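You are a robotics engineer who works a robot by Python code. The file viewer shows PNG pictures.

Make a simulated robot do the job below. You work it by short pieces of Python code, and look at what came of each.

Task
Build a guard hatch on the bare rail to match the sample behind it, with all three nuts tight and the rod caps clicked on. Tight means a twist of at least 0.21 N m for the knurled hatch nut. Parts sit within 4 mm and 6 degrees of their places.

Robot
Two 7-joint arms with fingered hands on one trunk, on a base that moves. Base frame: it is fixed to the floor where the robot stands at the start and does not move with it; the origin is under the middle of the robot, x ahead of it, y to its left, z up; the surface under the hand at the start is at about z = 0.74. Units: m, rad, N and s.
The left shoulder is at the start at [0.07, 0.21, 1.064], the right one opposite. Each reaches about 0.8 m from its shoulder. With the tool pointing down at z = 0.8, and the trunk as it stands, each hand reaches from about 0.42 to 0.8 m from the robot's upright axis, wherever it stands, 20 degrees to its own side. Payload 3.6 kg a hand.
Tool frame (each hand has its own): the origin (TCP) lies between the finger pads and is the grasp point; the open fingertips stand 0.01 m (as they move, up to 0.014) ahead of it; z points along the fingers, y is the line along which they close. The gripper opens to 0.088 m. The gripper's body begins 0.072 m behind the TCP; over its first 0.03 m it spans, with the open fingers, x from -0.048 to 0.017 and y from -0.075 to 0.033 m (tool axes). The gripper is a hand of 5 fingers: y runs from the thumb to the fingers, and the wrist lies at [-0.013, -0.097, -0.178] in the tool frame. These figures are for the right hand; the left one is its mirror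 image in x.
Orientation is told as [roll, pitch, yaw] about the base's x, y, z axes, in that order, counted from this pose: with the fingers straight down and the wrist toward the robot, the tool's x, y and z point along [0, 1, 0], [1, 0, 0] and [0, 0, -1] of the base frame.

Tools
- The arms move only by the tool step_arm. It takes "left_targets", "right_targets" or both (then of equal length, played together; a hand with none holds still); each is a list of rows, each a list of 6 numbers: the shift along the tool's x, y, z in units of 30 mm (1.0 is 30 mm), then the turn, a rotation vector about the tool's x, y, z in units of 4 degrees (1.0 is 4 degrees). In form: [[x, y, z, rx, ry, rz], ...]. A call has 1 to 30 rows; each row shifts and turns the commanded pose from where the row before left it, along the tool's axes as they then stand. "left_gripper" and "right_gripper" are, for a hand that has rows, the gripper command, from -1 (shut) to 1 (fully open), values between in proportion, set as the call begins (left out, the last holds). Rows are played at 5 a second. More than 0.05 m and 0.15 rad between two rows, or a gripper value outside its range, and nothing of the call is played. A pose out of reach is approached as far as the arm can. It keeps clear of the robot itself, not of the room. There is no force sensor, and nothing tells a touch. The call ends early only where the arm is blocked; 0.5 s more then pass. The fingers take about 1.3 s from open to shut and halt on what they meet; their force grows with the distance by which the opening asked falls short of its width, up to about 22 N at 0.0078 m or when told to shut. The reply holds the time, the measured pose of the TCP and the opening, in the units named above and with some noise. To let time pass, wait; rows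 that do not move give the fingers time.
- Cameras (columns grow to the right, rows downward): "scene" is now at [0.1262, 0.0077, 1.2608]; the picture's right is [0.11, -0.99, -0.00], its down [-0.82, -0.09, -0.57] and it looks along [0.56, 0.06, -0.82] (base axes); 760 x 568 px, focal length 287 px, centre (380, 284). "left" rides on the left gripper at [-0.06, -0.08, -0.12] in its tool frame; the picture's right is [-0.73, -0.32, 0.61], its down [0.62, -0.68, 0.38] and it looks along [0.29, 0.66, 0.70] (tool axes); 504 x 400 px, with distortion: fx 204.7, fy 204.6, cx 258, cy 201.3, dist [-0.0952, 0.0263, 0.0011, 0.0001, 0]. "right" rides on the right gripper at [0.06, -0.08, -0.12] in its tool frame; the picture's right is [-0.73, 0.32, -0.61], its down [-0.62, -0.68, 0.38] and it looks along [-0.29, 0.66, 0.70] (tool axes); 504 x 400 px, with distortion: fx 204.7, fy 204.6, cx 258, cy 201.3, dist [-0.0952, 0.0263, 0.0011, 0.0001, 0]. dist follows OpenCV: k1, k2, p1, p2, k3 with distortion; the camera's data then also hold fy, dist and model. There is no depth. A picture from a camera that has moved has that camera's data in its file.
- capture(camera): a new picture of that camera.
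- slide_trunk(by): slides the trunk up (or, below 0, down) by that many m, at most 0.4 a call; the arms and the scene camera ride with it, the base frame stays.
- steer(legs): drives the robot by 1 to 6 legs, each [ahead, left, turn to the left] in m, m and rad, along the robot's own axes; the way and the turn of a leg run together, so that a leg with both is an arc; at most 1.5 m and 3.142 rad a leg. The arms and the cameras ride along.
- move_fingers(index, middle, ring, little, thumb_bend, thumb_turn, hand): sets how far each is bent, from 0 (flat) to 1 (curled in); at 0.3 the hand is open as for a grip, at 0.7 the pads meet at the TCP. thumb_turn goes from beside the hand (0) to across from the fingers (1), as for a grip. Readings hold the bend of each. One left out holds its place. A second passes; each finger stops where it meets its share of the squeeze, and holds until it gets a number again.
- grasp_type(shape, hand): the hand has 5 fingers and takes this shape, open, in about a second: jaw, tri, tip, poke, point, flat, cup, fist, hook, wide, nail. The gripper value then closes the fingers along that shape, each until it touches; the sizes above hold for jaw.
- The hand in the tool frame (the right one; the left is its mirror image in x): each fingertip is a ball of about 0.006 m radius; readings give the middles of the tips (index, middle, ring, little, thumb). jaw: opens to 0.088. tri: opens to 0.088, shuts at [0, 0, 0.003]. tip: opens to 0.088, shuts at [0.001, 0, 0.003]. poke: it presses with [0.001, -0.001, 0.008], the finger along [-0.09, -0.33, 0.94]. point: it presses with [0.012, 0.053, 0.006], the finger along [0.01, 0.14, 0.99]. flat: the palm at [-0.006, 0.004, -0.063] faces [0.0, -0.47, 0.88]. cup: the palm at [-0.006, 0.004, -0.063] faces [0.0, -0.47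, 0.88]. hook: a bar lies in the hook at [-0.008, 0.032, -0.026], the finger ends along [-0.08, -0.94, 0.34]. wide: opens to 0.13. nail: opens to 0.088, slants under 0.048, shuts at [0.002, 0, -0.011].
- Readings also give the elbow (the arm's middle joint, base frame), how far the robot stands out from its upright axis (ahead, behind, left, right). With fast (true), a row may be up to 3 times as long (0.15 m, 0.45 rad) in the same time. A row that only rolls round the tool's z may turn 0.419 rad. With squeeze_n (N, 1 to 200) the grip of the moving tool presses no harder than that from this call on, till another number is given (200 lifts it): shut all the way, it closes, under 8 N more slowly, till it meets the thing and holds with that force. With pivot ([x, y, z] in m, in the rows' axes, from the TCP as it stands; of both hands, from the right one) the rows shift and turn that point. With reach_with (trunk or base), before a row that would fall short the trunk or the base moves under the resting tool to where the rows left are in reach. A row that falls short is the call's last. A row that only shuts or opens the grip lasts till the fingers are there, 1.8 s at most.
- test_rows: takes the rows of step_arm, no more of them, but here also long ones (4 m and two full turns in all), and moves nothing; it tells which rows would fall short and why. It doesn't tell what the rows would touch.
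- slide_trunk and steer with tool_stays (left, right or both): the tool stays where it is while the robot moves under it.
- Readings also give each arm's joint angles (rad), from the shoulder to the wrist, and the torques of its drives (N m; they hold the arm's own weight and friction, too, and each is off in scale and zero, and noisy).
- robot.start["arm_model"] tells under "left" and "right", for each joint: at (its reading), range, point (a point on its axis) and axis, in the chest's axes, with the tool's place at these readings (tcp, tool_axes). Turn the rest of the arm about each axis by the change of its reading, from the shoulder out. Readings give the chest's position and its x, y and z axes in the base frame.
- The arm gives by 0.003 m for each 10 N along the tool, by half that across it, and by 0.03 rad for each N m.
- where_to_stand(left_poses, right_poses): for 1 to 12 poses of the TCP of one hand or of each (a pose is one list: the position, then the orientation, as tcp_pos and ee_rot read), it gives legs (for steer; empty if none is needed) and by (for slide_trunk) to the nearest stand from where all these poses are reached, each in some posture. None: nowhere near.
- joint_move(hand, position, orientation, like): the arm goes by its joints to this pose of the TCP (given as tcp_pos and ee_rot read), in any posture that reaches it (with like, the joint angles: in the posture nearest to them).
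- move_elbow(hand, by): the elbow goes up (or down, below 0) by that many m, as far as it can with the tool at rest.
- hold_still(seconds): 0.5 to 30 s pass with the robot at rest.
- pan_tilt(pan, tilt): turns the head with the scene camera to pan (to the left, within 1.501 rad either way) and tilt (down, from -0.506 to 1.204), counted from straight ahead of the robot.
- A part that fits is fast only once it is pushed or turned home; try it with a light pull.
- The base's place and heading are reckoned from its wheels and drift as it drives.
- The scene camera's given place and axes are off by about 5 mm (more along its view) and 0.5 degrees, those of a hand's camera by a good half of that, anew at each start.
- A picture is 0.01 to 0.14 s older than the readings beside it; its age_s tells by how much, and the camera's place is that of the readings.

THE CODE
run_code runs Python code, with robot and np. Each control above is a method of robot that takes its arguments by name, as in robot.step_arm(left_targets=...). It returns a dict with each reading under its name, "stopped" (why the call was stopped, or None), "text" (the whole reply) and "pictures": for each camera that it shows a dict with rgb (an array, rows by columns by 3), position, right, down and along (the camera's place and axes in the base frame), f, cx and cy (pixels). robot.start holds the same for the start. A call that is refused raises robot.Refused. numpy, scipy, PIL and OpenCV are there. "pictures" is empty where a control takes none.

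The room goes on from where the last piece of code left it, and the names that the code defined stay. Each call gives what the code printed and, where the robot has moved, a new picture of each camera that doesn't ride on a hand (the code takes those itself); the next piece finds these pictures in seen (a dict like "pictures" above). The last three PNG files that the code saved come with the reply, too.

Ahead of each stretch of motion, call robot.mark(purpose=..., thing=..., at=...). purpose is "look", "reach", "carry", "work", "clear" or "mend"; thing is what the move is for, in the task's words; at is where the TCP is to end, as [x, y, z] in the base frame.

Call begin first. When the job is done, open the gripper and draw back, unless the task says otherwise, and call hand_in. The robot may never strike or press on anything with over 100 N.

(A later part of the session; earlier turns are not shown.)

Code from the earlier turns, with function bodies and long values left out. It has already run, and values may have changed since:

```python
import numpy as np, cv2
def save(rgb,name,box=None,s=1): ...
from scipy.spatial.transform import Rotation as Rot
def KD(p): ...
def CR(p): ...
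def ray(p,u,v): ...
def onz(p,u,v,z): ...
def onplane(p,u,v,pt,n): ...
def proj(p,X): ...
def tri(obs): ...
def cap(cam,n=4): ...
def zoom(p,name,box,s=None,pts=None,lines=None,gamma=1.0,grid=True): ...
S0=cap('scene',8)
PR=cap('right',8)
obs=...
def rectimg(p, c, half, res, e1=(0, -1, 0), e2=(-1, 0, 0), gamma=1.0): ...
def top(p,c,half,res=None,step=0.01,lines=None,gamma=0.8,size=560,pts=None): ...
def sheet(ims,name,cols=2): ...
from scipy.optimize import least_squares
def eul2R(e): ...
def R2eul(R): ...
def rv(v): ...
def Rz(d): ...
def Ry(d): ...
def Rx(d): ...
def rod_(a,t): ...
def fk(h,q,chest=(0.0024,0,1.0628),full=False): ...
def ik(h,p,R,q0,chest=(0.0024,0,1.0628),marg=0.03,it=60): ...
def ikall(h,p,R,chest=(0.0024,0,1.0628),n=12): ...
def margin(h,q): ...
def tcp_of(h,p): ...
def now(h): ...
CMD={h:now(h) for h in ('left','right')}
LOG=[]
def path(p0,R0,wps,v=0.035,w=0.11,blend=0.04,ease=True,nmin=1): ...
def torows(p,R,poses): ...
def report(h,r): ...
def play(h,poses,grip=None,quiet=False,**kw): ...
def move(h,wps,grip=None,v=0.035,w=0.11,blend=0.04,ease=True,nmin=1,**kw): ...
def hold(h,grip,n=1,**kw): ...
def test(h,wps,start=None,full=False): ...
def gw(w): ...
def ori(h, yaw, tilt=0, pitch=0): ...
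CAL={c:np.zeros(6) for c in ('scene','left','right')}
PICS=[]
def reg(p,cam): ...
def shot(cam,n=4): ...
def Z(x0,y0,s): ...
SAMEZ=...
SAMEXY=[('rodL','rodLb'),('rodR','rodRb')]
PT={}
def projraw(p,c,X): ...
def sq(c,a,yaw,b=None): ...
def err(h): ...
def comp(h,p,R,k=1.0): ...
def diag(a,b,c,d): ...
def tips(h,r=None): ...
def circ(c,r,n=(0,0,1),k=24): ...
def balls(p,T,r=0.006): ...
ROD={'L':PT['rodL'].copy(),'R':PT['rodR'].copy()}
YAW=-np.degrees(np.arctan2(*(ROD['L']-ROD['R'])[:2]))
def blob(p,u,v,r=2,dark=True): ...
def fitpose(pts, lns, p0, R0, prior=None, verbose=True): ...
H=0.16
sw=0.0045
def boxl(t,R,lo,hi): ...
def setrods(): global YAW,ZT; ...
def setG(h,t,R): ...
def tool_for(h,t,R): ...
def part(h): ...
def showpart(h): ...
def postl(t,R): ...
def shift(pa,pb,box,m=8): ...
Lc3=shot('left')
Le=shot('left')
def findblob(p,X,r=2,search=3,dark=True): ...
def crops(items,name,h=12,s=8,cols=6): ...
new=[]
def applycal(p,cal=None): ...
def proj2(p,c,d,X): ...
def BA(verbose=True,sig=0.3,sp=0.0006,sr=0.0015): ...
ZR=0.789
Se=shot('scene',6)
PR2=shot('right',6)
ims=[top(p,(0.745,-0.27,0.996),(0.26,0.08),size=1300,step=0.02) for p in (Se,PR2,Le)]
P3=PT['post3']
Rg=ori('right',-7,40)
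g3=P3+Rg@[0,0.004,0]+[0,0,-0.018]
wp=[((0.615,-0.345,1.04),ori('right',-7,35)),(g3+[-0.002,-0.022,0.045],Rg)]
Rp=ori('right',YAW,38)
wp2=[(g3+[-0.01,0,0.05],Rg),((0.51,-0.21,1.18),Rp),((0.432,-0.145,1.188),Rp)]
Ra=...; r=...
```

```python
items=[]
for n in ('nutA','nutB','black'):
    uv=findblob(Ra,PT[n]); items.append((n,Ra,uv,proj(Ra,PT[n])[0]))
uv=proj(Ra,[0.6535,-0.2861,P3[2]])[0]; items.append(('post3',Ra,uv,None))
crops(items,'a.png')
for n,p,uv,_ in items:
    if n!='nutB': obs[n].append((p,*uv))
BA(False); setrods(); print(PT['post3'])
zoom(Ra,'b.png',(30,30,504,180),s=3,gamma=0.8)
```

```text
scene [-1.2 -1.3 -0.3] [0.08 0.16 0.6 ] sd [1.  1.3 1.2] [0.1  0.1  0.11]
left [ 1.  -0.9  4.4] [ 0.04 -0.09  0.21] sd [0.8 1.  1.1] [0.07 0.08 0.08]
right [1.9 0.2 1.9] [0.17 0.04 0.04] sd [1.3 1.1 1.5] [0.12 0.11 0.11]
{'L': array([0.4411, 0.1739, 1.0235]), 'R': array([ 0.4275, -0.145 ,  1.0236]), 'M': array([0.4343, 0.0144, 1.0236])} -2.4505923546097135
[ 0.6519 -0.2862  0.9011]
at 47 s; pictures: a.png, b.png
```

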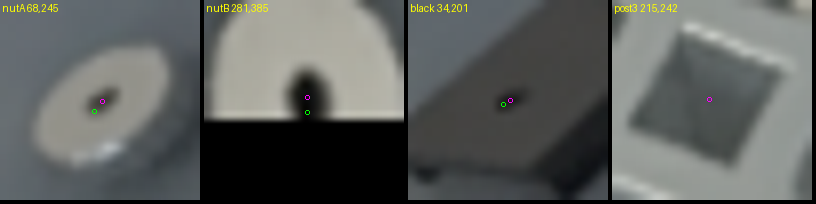

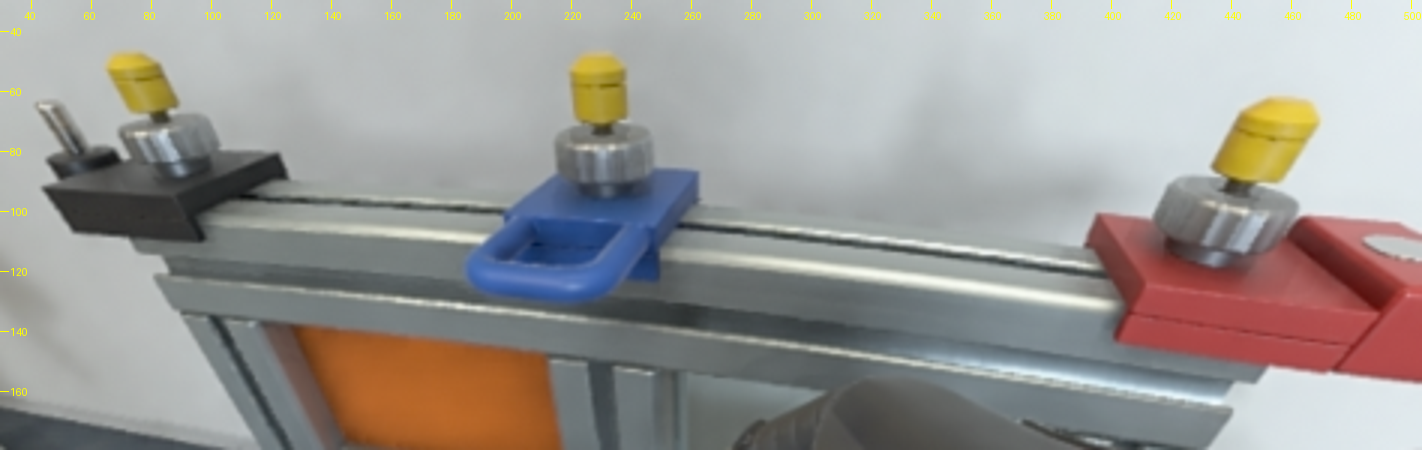

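```python
P3=PT['post3']+[0.0005,0,0]; g3=P3+Rg@[0,0.0035,0]+[0,0,-0.019]
r=move('right',[comp('right',g3,Rg)],v=0.02,quiet=True)
r=hold('right',-1); print(r['right_fingertips'])
robot.mark(purpose='carry',thing='third post',at=[0.431,-0.145,0.933])
wp2=[(g3+[-0.004,0,0.05],Rg),((0.52,-0.215,1.18),Rp),((0.432,-0.145,1.188),Rp)]
r=move('right',wp2,blend=0.05); print(r['right_fingertips'])
Rc=shot('right'); Sc=shot('scene'); Lc=shot('left')
print(zoom(Rc,'a.png',(180,195,300,350),s=7))
print(zoom(Sc,'b.png',(500,10,660,240),s=5))
print(zoom(Lc,'c.png',(424,0,504,160),s=6))
```

```text
right t=51.0 stop: None p [ 0.6534 -0.2855  0.883 ] err mm [-2.2  1.4  0.4] rot err deg [-0.36 -0.2  -0.12] w 0.0298 bend [0.55, 0.56, 0.56, 0.61, 0.55, 1.0]
    q [-1.159, 2.26, 0.696, 1.333, 2.847, -0.358, -0.096] tau [19.55, 3.35, 7.85, -1.26, 0.29, 0.37, 0.07] elbow [0.2699, -0.4358, 1.1277] chest z 1.063
[[0.0055, 0.0228, 0.0032], [-0.0087, 0.0219, 0.0051], [-0.0227, 0.0214, 0.0013], [-0.0365, 0.0178, -0.0103], [0.0012, -0.0235, 0.0016]]
right t=54.9 stop: None p [ 0.4303 -0.1439  1.1881] err mm [-1.7  1.1  0.1] rot err deg [-0.06 -0.11 -0.  ] w 0.0277 bend [0.55, 0.56, 0.57, 0.62, 0.57, 1.0]
    q [0.012, 2.286, 0.55, 2.032, 2.382, -0.75, 0.998] tau [7.77, 6.59, 7.08, -3.27, 0.01, 1.39, 0.0] elbow [0.0951, -0.4318, 1.2778] chest z 1.0651
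[[0.0049, 0.0221, 0.0037], [-0.0088, 0.0206, 0.0039], [-0.0242, 0.0206, -0.0002], [-0.0361, 0.0171, -0.0097], [-0.0005, -0.0234, 0.002]]
7
5
6
at 55 s; pictures: scene, a.png, b.png, c.png
```

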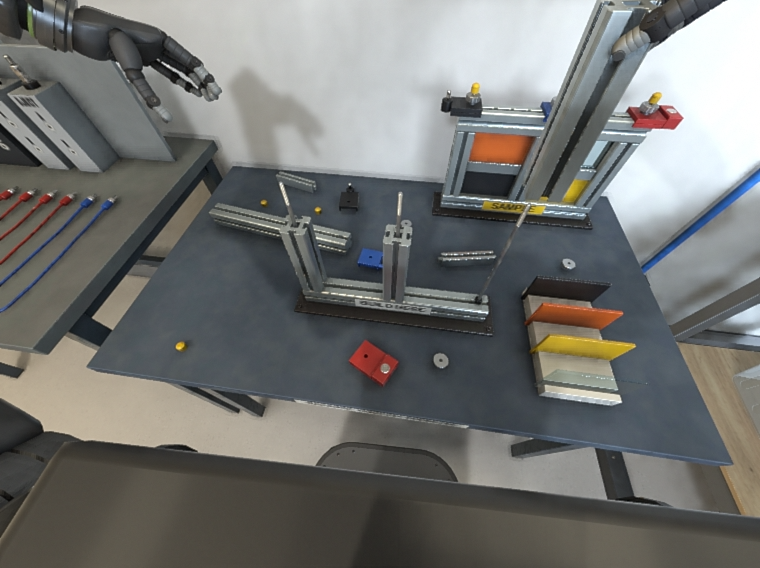

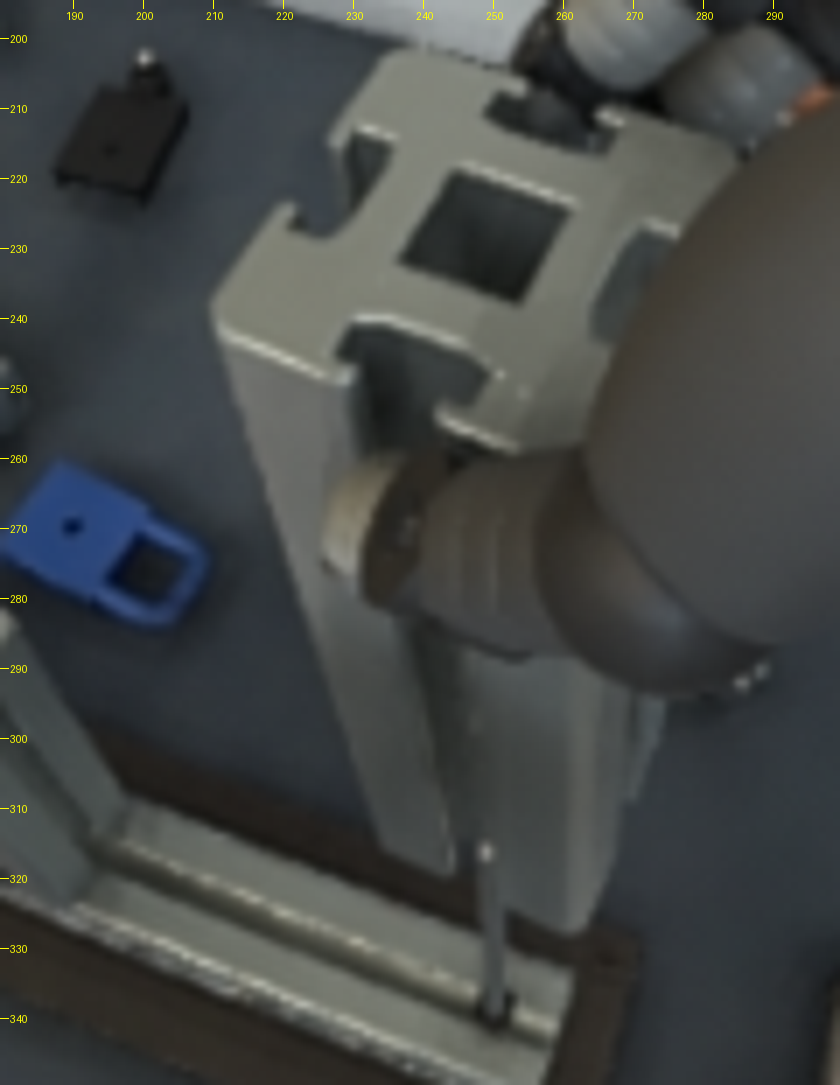

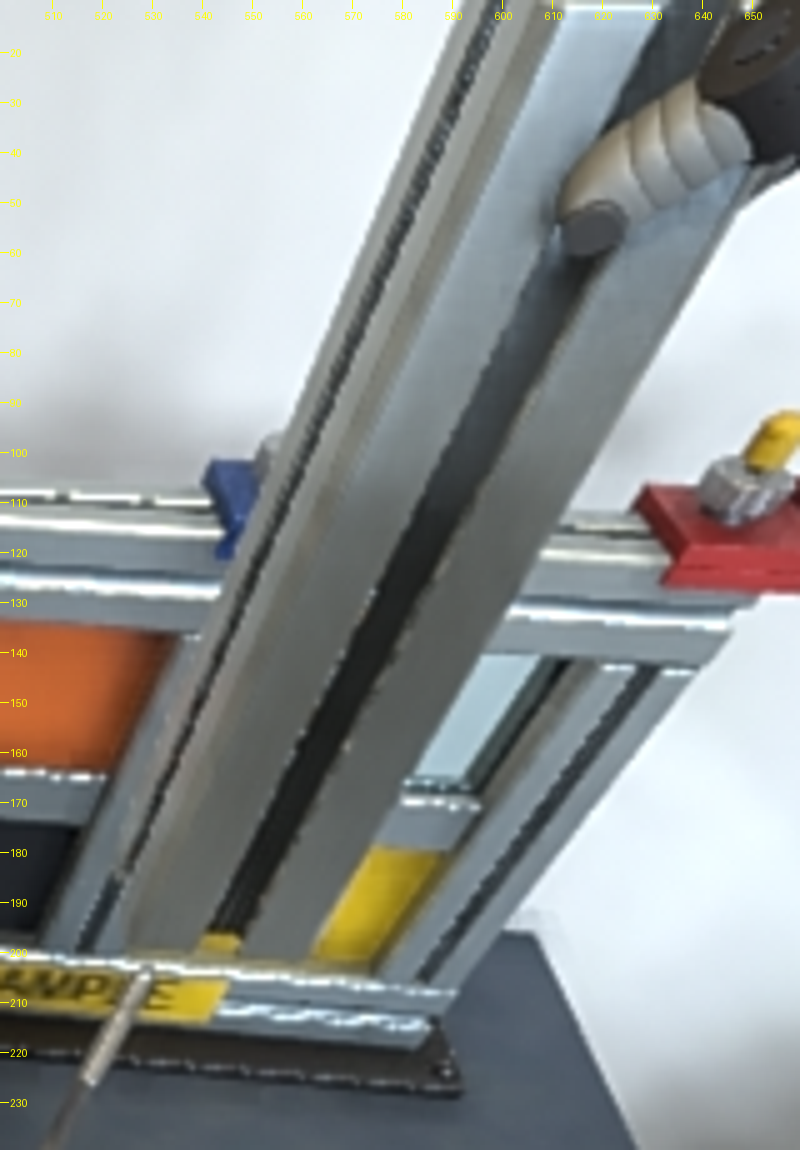

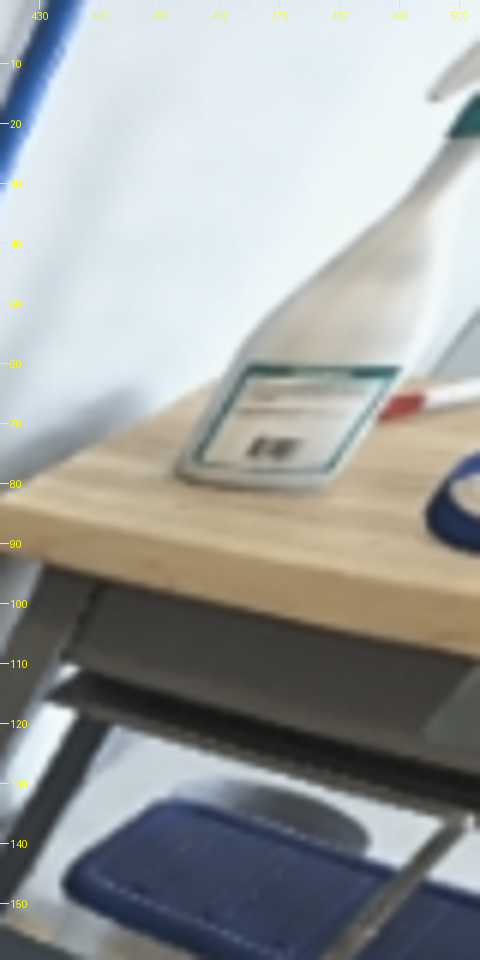

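```python
def addmarks(p,names,name='c.png',add=True):
    items=[]
    for n in names:
        q=proj(p,PT[n])[0]
        if not (6<q[0]<p['rgb'].shape[1]-6 and 6<q[1]<p['rgb'].shape[0]-6): print(n,'out'); continue
        uv=findblob(p,PT[n],search=2,dark=(n!='pin')); items.append((n,p,uv,q))
        if add and np.linalg.norm(np.array(uv)-q)<2.2: obs[n].append((p,*uv))
        print(n,np.round(np.array(uv)-q,1),end='; ')
    print(); crops(items,name)
addmarks(Rc,['blue','black','pin','scrR','scrR2','nutC','red','scrL'])
BA(False); setrods()
za=Z(180,195,7); zs=Z(500,10,5)
pts=[(Rc,(.006,.006,H),za(455,170)),(Rc,(.006,-.006,H),za(575,207)),(Rc,(-.006,-.006,H),za(521,305)),(Rc,(-.006,.006,H),za(398,263)),
     (Rc,(-.02,sw,0),za(452,877)),(Sc,(-.02,sw,0),zs(197,953)),(Sc,(-.02,-sw,0),zs(238,957))]
lns=[(Sc,(-.02,-sw,0),(-.02,-sw,H),zs(473,500)),(Sc,(-.02,sw,0),(-.02,sw,H),zs(427,500)),(Rc,(-.02,-.02,0),(-.02,.02,0),za(530,921))]
lns+=[(Rc,(-.02,.02,H),(.02,.02,H),za(*a)) for a in ((245,250),(360,85))]+[(Rc,(.02,-.02,H),(.02,.02,H),za(*a)) for a in ((450,54),(690,127))]
tp,Rpo=fitpose(pts,lns,(0.43,-0.145,1.05),Rz(YAW))
setG('right',tp,Rpo)
r=move('right',[comp('right',*tool_for('right',ROD['R']+[0,0,0.007],Rz(YAW)))],v=0.012,w=0.04)
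t,R=showpart('right')
Rc2=shot('right'); Sc2=shot('scene')
ln=postl(t,R)+[np.array([ROD['R'],ROD['R']-[0,0,0.22]])]
zoom(Rc2,'a.png',(180,195,300,350),s=6,lines=ln); zoom(Sc2,'b.png',(490,20,660,250),s=4,lines=ln)
```

```text
blue [-0.   0.4]; black [-0.1  0.6]; pin [0.1 0.4]; scrR [0.4 1.3]; scrR2 [-0.8 -0.4]; nutC [-0.1  0.7]; red [-0.2  0.9]; scrL [1.  1.2]; 
scene [-1.3 -1.  -0.1] [0.1  0.15 0.59] sd [1.  1.3 1.2] [0.1  0.1  0.11]
left [ 0.8 -0.7  4.6] [ 0.05 -0.1   0.19] sd [0.8 1.  1.1] [0.07 0.08 0.08]
right [ 2.2 -0.1  2.1] [0.2  0.02 0.06] sd [1.2 1.1 1.3] [0.1 0.1 0.1]
{'L': array([0.4412, 0.1741, 1.0232]), 'R': array([ 0.4276, -0.1448,  1.0234]), 'M': array([0.4344, 0.0146, 1.0233])} -2.436775356790045
pose [ 0.4266 -0.1499  1.0472] rpy [-2.46  0.53 -6.14] sd [0.4 0.4 0.5] [0.19 0.19 0.73] 
 res [ 0.1  0.1 -1.  -0.  -0.3 -0.5  0.5 -0.3 -0.3  0.8 -0.1 -0.8  0.2 -0.8 -0.4  1.  -0.2 -0.5 -0.4  0.6  0.4]
right t=56.3 stop: None p [ 0.4298 -0.1457  1.1712] err mm [-1.3  0.  -0.1] rot err deg [-0.22 -0.02  0.01] w 0.0287 bend [0.55, 0.57, 0.57, 0.62, 0.56, 1.0]
    q [-0.026, 2.206, 0.55, 2.07, 2.372, -0.71, 0.932] tau [8.2, 7.37, 7.5, -2.87, 0.08, 1.37, 0.05] elbow [0.1024, -0.4495, 1.2576] chest z 1.0651
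part [ 0.4278 -0.1463  1.0301] [-0.17  0.09 -2.42]
at 56 s; pictures: scene, c.png, a.png, b.png
```

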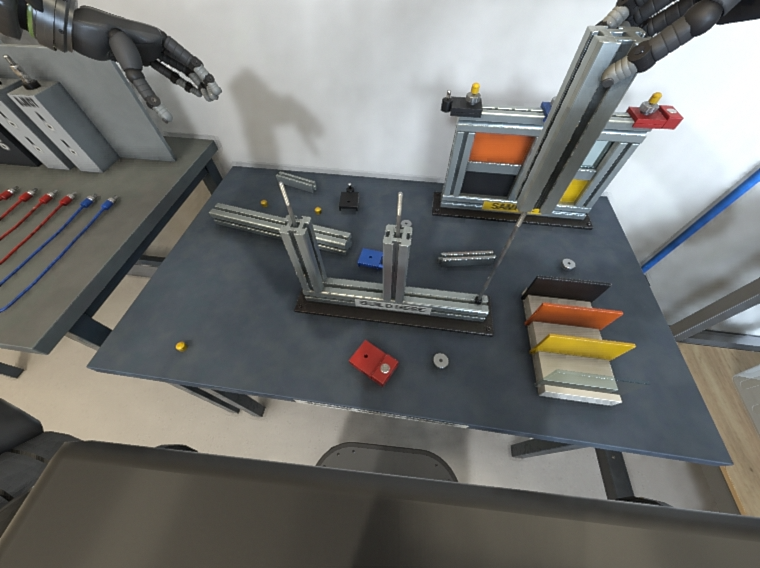

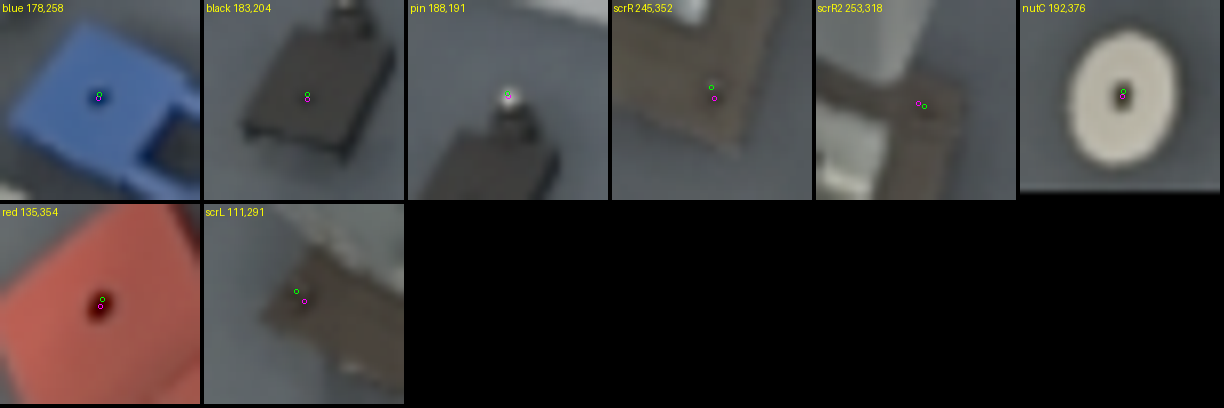

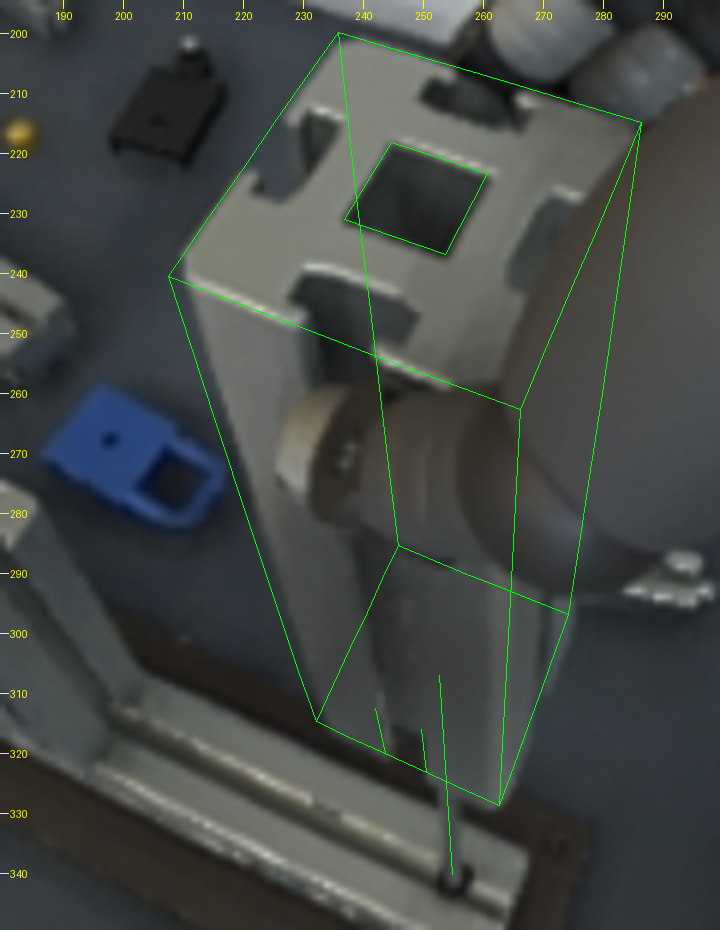

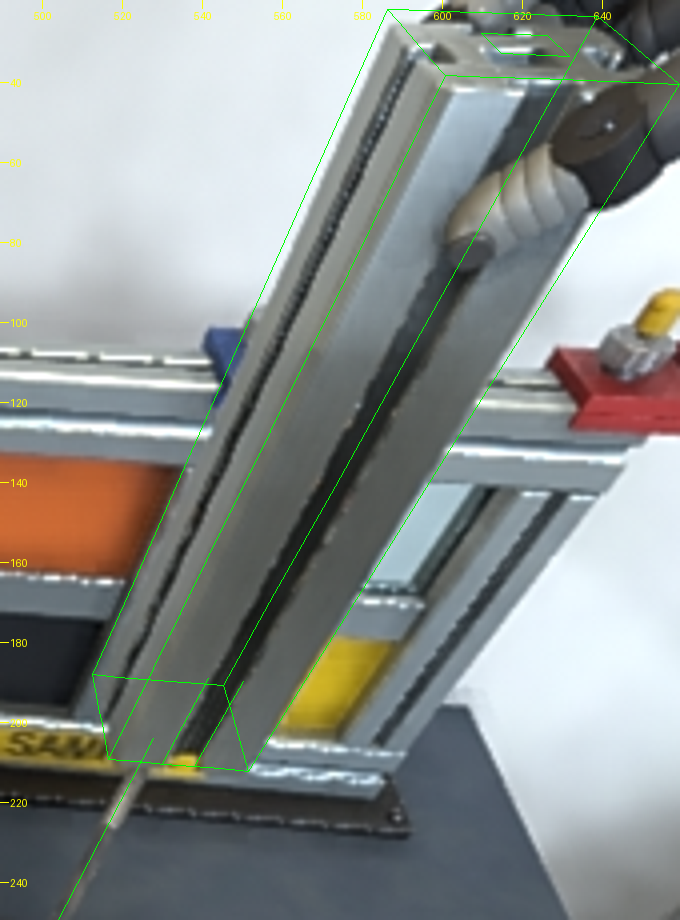

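```python
topc=t+R@[0,0,0.145]; R2=Rx(-0.5)@R; t2=topc-R2@[0,0,0.145]+[0,0,-0.001]
setG('right',t2,R2); showpart('right')
wp=[comp('right',*tool_for('right',ROD['R']+[0,0,dz],Rz(YAW))) for dz in (0.0045,0.003,-0.02)]
r=play('right',[wp[0],wp[1]]+path(*wp[1],[wp[2]],v=0.009,w=0.01))
d,sc=shift(Rc2,shot('right',1),(228,210,268,245)); print(d,sc)
if np.linalg.norm(d)<1.5:
    r=move('right',[comp('right',*tool_for('right',[*ROD['R'][:2],0.809],Rz(YAW)))],v=0.028)
t,R=showpart('right')
Rc3=shot('right'); Sc3=shot('scene'); Lc3=shot('left')
ln=postl(t,R)+[np.array([ROD['R'],ROD['R']-[0,0,0.22]])]
zoom(Rc3,'a.png',(170,140,330,370),s=4,lines=ln); zoom(Sc3,'b.png',(440,180,560,320),s=6,lines=ln)
c=t+R@[0,0,H]
sheet([top(Rc3,c,0.03,lines=[sq(c,.04,YAW),sq(c,.012,YAW)],size=500)],'c.png')
```

```text
part [ 0.4278 -0.1476  1.0291] [-0.67  0.06 -2.42]
right t=58.2 stop: None p [ 0.4301 -0.1446  1.1462] err mm [-0.6 -0.   0.5] rot err deg [-0.06  0.26  0.07] w 0.0287 bend [0.55, 0.57, 0.57, 0.62, 0.56, 1.0]
    q [-0.028, 2.18, 0.497, 2.138, 2.318, -0.639, 0.958] tau [9.47, 8.57, 7.3, -2.91, 0.03, 1.5, 0.11] elbow [0.099, -0.452, 1.2495] chest z 1.0651
[ 0.0087 -0.0072] 0.99901146
right t=60.5 stop: None p [ 0.4298 -0.1447  0.9517] err mm [-0.2 -0.1  1.1] rot err deg [ 0.17 -0.02  0.09] w 0.0289 bend [0.55, 0.57, 0.57, 0.62, 0.55, 1.0]
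    q [-0.298, 2.559, -0.019, 2.416, 2.089, 0.295, 0.956] tau [11.01, 6.16, 4.89, -1.86, 0.09, 1.49, 0.08] elbow [0.1757, -0.3794, 1.2989] chest z 1.0653
part [ 0.4287 -0.1444  0.8096] [ 0.24 -0.27 -2.42]
at 60 s; pictures: scene, a.png, b.png, c.png
```

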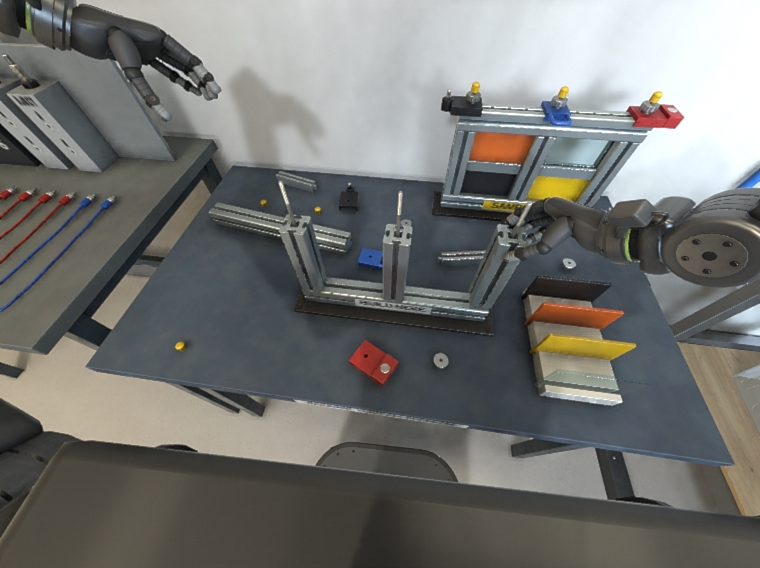

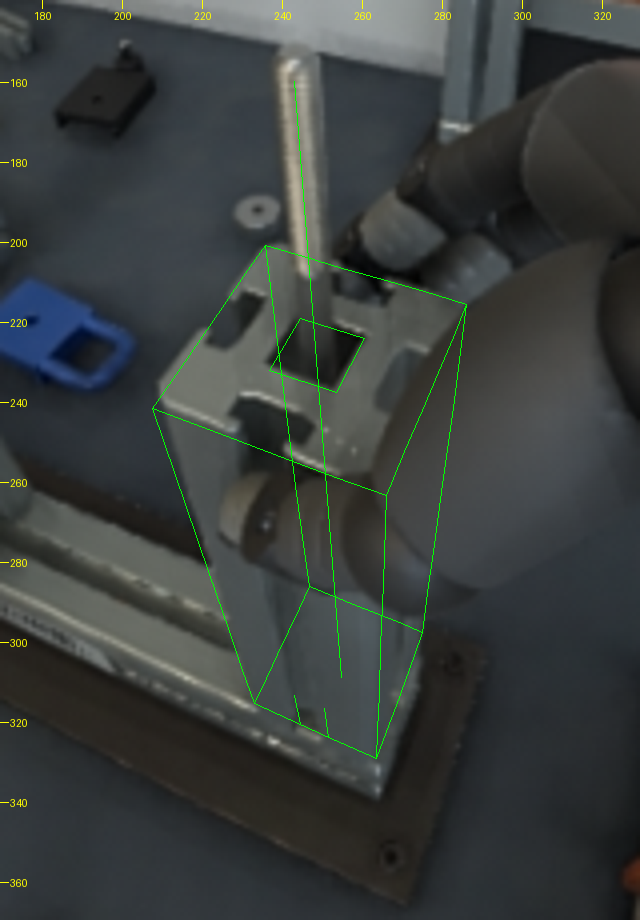

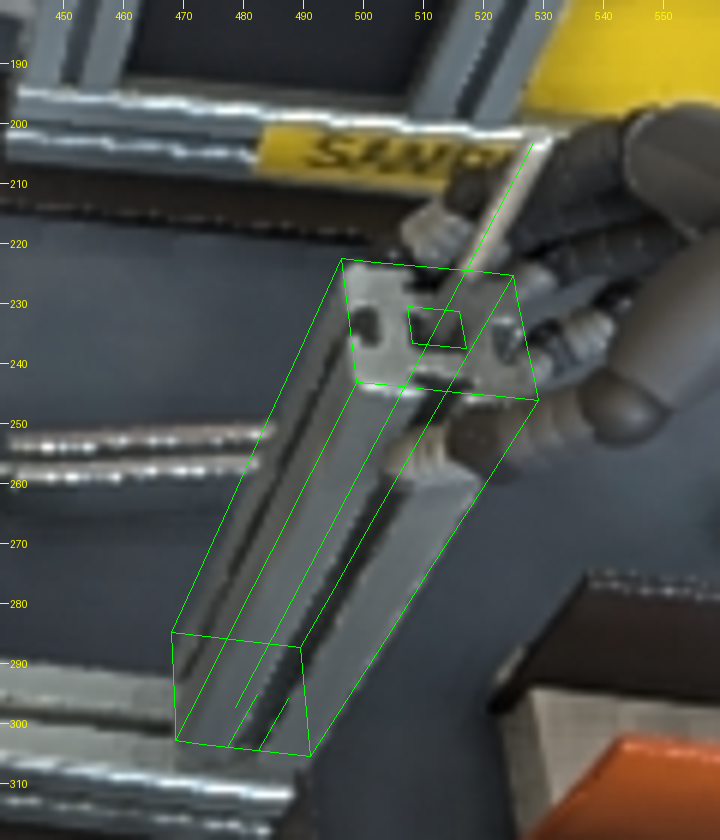

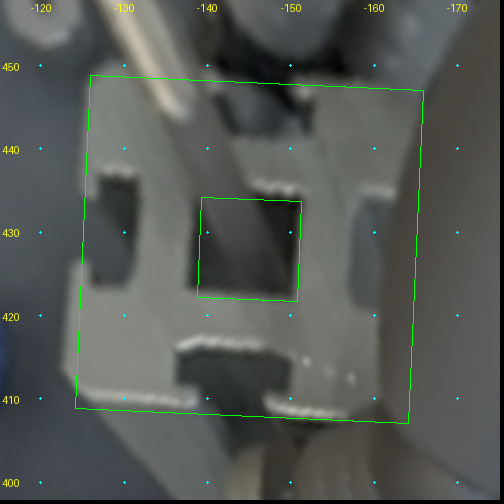

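```python
setG('right',t,Rz(-0.8)@R)
wp=[comp('right',*tool_for('right',[ROD['R'][0],ROD['R'][1]-0.0003,z_],Rz(YAW))) for z_ in (0.802,ZR-0.001)]
r=move('right',wp,v=0.006,w=0.03,blend=0.002)
t,R=showpart('right'); Rc4=shot('right')
d,sc=shift(Rc3,Rc4,(213,215,245,250)); print(d,sc)
zoom(Rc4,'c.png',(170,130,330,370),s=4,lines=postl(t,R))
zs=Z(490,230,6); zr_=Z(0,200,5)
for n,a,b in (('oL',(320,441),(520,604)),('oR',(800,492),(792,759)),('yL',(357,629),(390,773)),('yR',(874,687),(696,921)),('kR',(726,322),(871,620))):
    print(n,*tri([(S0,*zs(*a)),(PR,*zr_(*b))]))
zoom(Rc,'a.png',(290,250,504,400),s=5,gamma=0.8)
```

```text
right t=62.0 stop: None p [ 0.4291 -0.1454  0.9376] err mm [-0.6 -0.7  8.6] rot err deg [ 0.09 -0.91 -0.12] w 0.03 bend [0.54, 0.57, 0.59, 0.62, 0.55, 0.95]
    q [-0.363, 2.471, 0.014, 2.407, 2.26, 0.271, 0.703] tau [-2.38, 7.31, -2.34, 1.59, -0.3, -4.39, -0.7] elbow [0.1843, -0.4017, 1.281] chest z 1.0637
part [ 0.4295 -0.1459  0.7955] [-0.04 -0.88 -2.65]
[-8 -8] 0.6367932
oL [ 0.4126 -0.2473  0.8264] [0.0013 0.0013]
oR [ 0.4069 -0.3802  0.8272] [0.0002 0.0002]
yL [ 0.3524 -0.2458  0.8251] [0.0001 0.0001]
yR [ 0.3468 -0.3771  0.8277] [0.0001 0.0001]
kR [ 0.4682 -0.3823  0.8249] [0.0002 0.0002]
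at 62 s; pictures: scene, c.png, a.png
```

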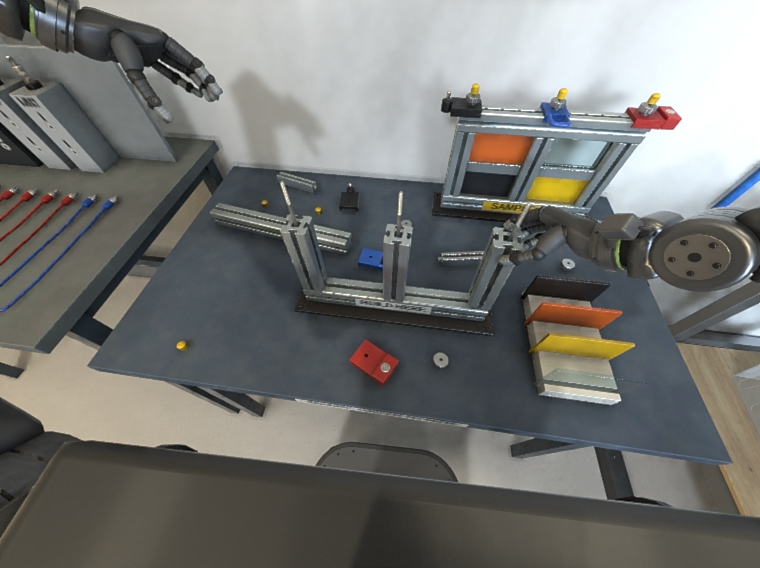

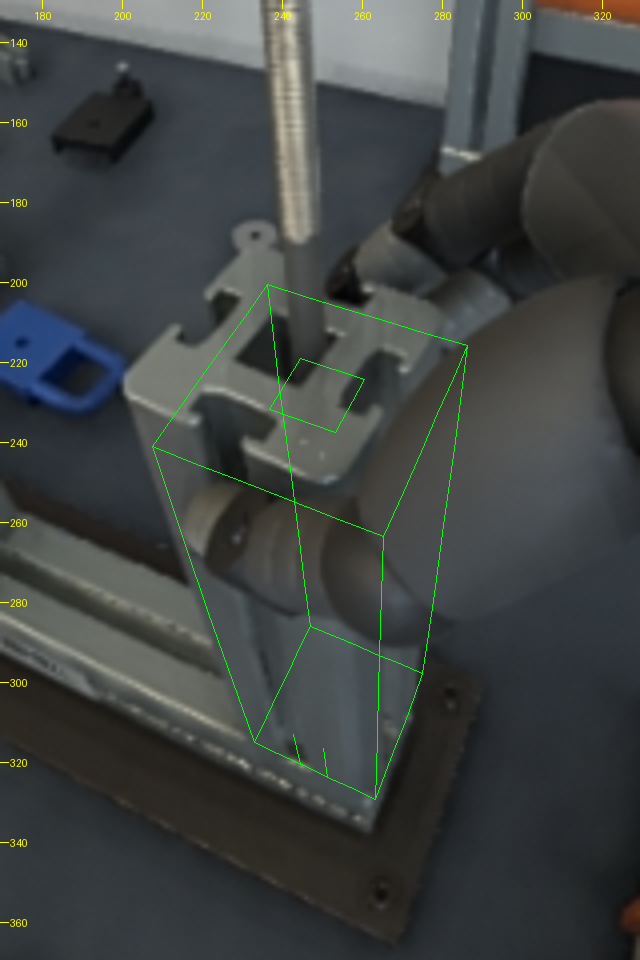

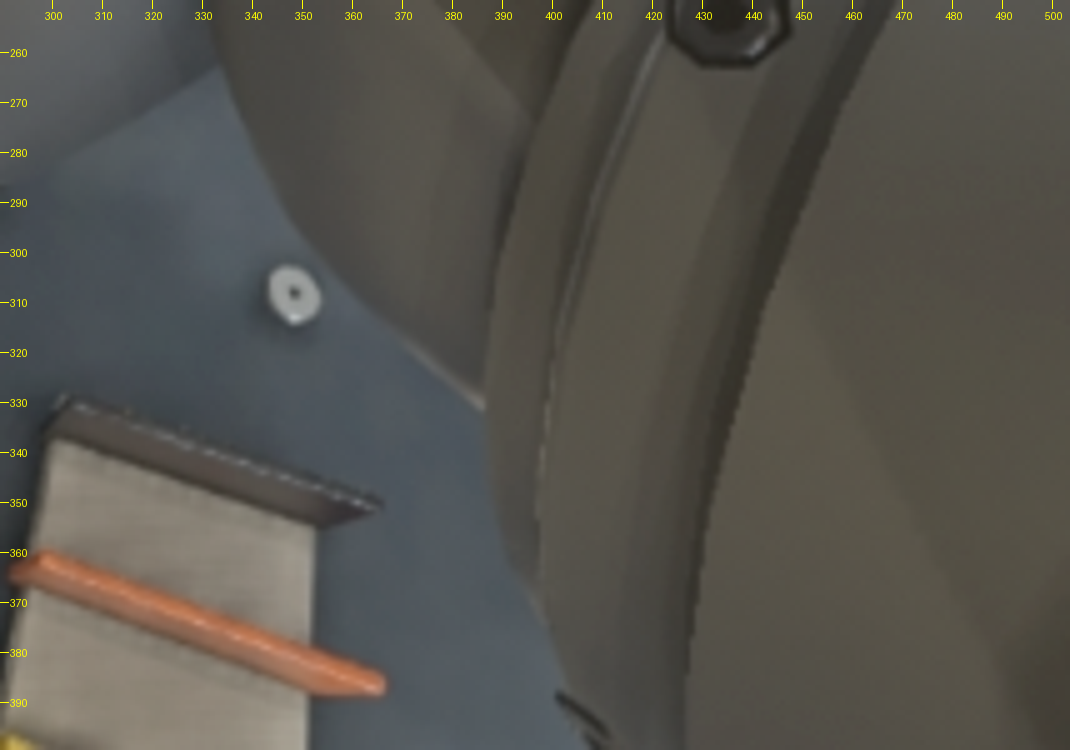

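```python
robot.mark(purpose='mend',thing='third post',at=[0.43,-0.145,0.945])
p0,R0_=CMD['right']
r=move('right',[(p0+[0,0,0.015],R0_)],v=0.008)
t,R=showpart('right'); print(r['right_fingertips'])
Rc5=shot('right',6); Sc5=shot('scene',6); Lc5=shot('left',6)
zoom(Rc5,'a.png',(190,190,300,370),s=6,gamma=0.7)
zoom(Sc5,'b.png',(450,215,540,325),s=9,gamma=0.7)
zoom(Lc5,'c.png',(410,130,504,240),s=9,gamma=0.7)
```

```text
right t=63.1 stop: None p [ 0.4273 -0.1447  0.9441] err mm [-2.4  0.   0.1] rot err deg [-0.12  0.09 -0.11] w 0.0294 bend [0.54, 0.55, 0.57, 0.62, 0.55, 0.98]
    q [-0.326, 2.449, 0.03, 2.412, 2.318, 0.211, 0.661] tau [12.11, 5.46, 5.91, -1.26, -0.02, 1.26, 0.12] elbow [0.1719, -0.4029, 1.2801] chest z 1.0644
part [ 0.4252 -0.1457  0.802 ] [-0.3   0.1  -2.64]
[[0.0053, 0.0225, 0.0037], [-0.009, 0.0214, 0.0032], [-0.0232, 0.0203, -0.0001], [-0.0361, 0.0171, -0.0097], [0.0056, -0.0237, 0.0021]]
at 63 s; pictures: scene, a.png, b.png, c.png
```

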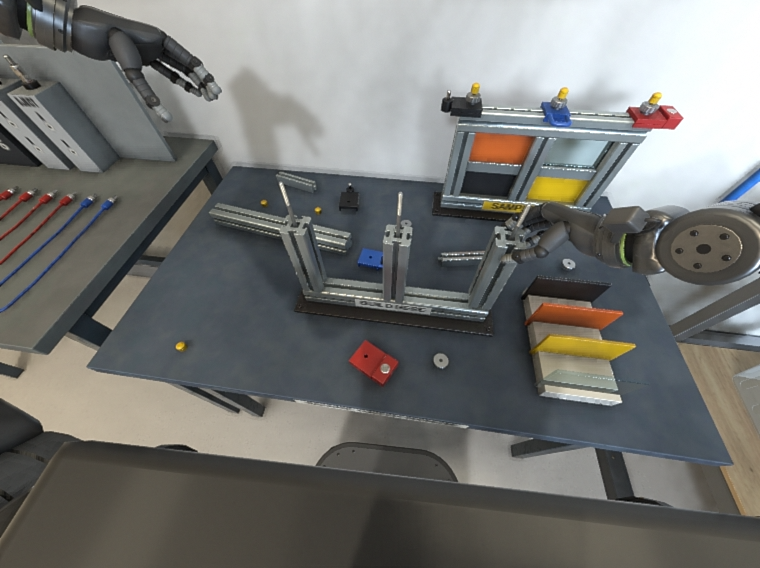

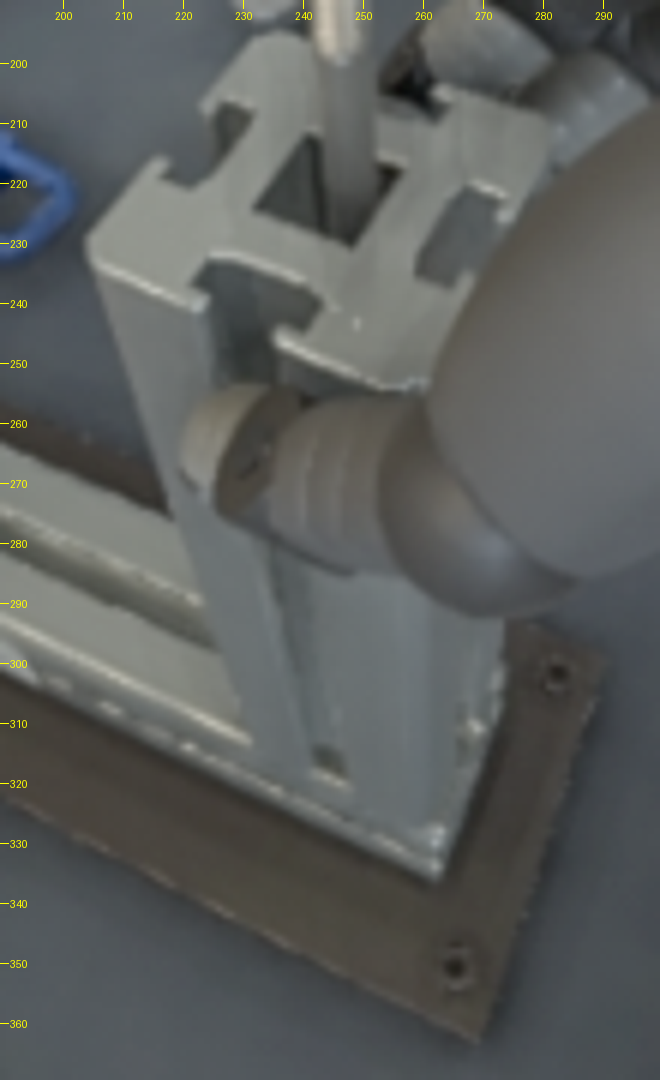

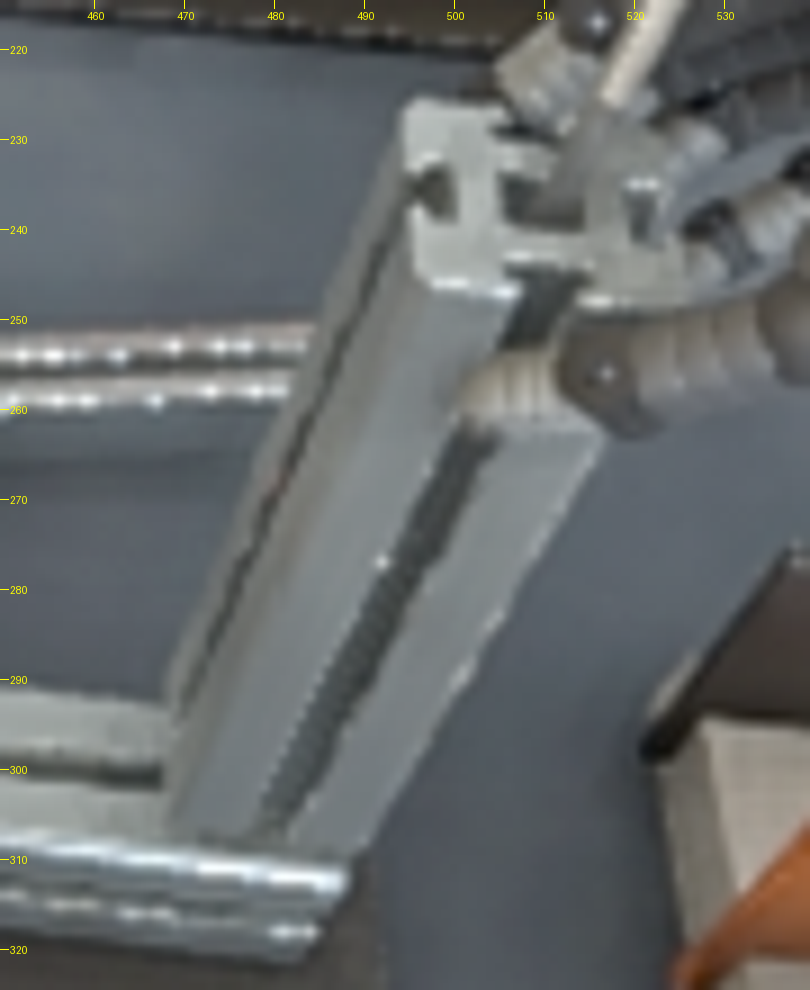

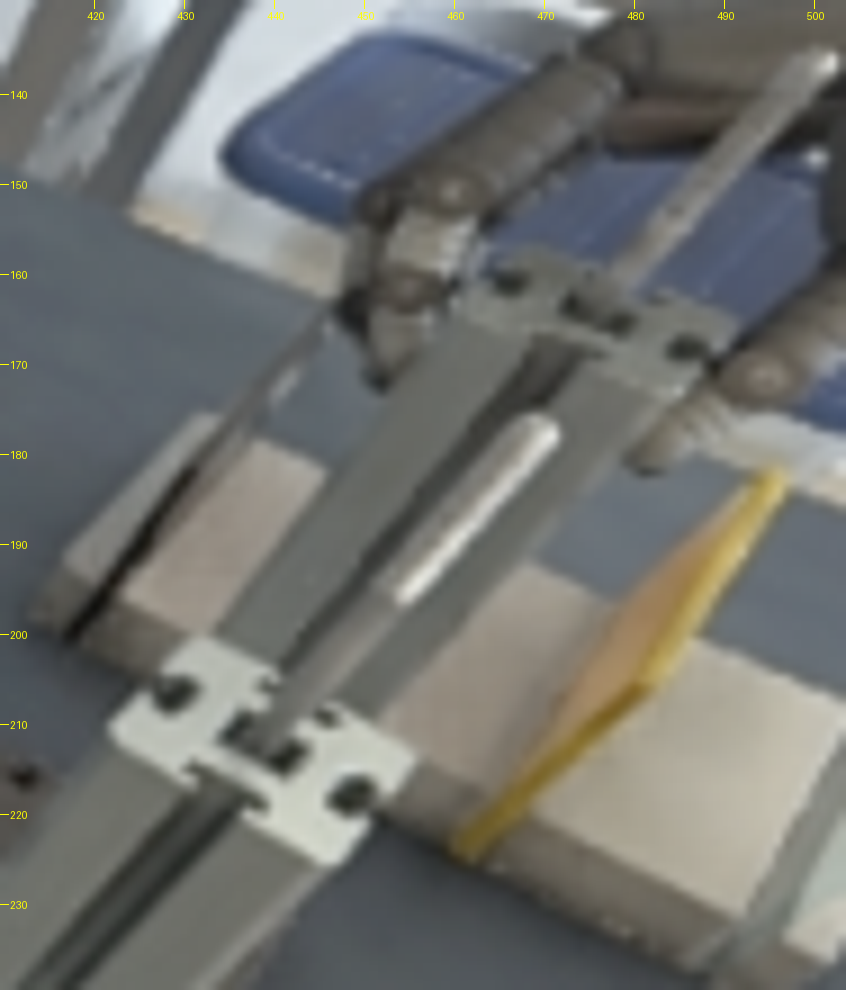

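```python
addmarks(Rc5,['blue','black','pin','scrR','scrR2','nutA'])
addmarks(Sc5,['blue','black','pin','nutC','red','nutB'],'b.png')
addmarks(Lc5,['blue','black','nutC','red','nutA','scrL','scrR2'],'a.png')
zl=Z(410,130,9)
obs['rodR'].append((Lc5,*zl(820,60))); obs['rodM'].append((Lc5,*zl(538,425)))
obs['rodR'].append((Rc3,*Z(170,140,4)(297,60)))
addmarks(Rc3,['black','pin','scrR','scrR2','nutA'])
BA(False); setrods()
za=Z(190,190,6); zs=Z(450,215,9)
pts=[(Rc5,(.006,.006,H),za(308,135)),(Rc5,(.006,-.006,H),za(405,168)),(Rc5,(-.006,-.006,H),za(353,247)),(Rc5,(-.006,.006,H),za(253,209)),
     (Rc5,(-.02,sw,0),za(311,768)),(Rc5,(-.02,-sw,0),za(355,790))]
lns=[(Sc5,(-.02,sw,0),(-.02,sw,H),zs(*a)) for a in ((452,432),(262,805))]+[(Sc5,(-.02,-sw,0),(-.02,-sw,H),zs(*a)) for a in ((500,445),(300,810))]
lns+=[(Lc5,(.0198,.017,0),(.0198,.017,H),zl(*a)) for a in ((440,335),(222,625))]+[(Lc5,(-.0198,.017,0),(-.0198,.017,H),zl(*a)) for a in ((650,425),(385,708))]
lns+=[(Rc5,(-.02,.02,H),(.02,.02,H),za(*a)) for a in ((110,208),(225,72))]
tp,Rpo=fitpose(pts,lns,(0.427,-0.145,0.803),Rz(YAW))
ln=postl(tp,Rpo)+boxl([*ROD['M'][:2],ZR],Rz(YAW),(-.02,-.18,-.04),(.02,.18,0))
zoom(Rc5,'a.png',(190,190,300,370),s=6,gamma=0.7,lines=ln)
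zoom(Sc5,'b.png',(450,215,540,325),s=9,gamma=0.7,lines=ln)
print(Rc5['d'])
```

```text
blue [-1. -0.]; black [-1.   0.1]; pin [-0.4 -0.3]; scrR [-0.6  0.4]; scrR2 [0.4 0.8]; nutA [-0.6 -0.1]; 
blue [0.  0.1]; black [-0.   0.2]; pin [ 0.4 -0. ]; nutC [-0.   0.1]; red [0.1 0.1]; nutB [ 0.1 -0. ]; 
blue [ 0.1 -0.5]; black [ 0.3 -1. ]; nutC [-0.2 -0.6]; red [-0.3 -0.9]; nutA [ 0.  -0.7]; scrL [ 0.  -0.6]; scrR2 [0.2 0.1]; 
black [ 0.3 -0.7]; pin [ 0.2 -0.5]; scrR [ 0.8 -1.1]; scrR2 [ 1.5 -0.6]; nutA [ 0.3 -1.1]; 
scene [-0.9 -1.7 -0.7] [0.07 0.14 0.63] sd [1.  1.1 1.1] [0.09 0.09 0.09]
left [ 1.2 -1.3  4.1] [ 0.03 -0.07  0.22] sd [0.8 0.9 1. ] [0.07 0.08 0.07]
right [2.3 0.9 2.2] [0.22 0.01 0.16] sd [1.  0.9 1.1] [0.08 0.08 0.09]
{'L': array([0.441 , 0.1735, 1.0242]), 'R': array([ 0.4272, -0.1452,  1.0245]), 'M': array([0.4341, 0.0142, 1.0244])} -2.4889322967462846
pose [ 0.4256 -0.144   0.8085] rpy [-0.32 -0.18 -5.47] sd [0.3 0.4 0.6] [0.16 0.18 0.74] 
 res [ 0.1 -0.3 -0.1  0.   0.   0.2  0.1 -0.   0.4  0.3 -0.1  0.2  0.3  1.  -0.3  0.1 -0.1  0.6 -0.4 -0.  -0.1  0.2]
[ 0.0007 -0.0002 -0.0001 -0.0007 -0.001  -0.0012]
at 63 s; pictures: c.png, a.png, b.png
```

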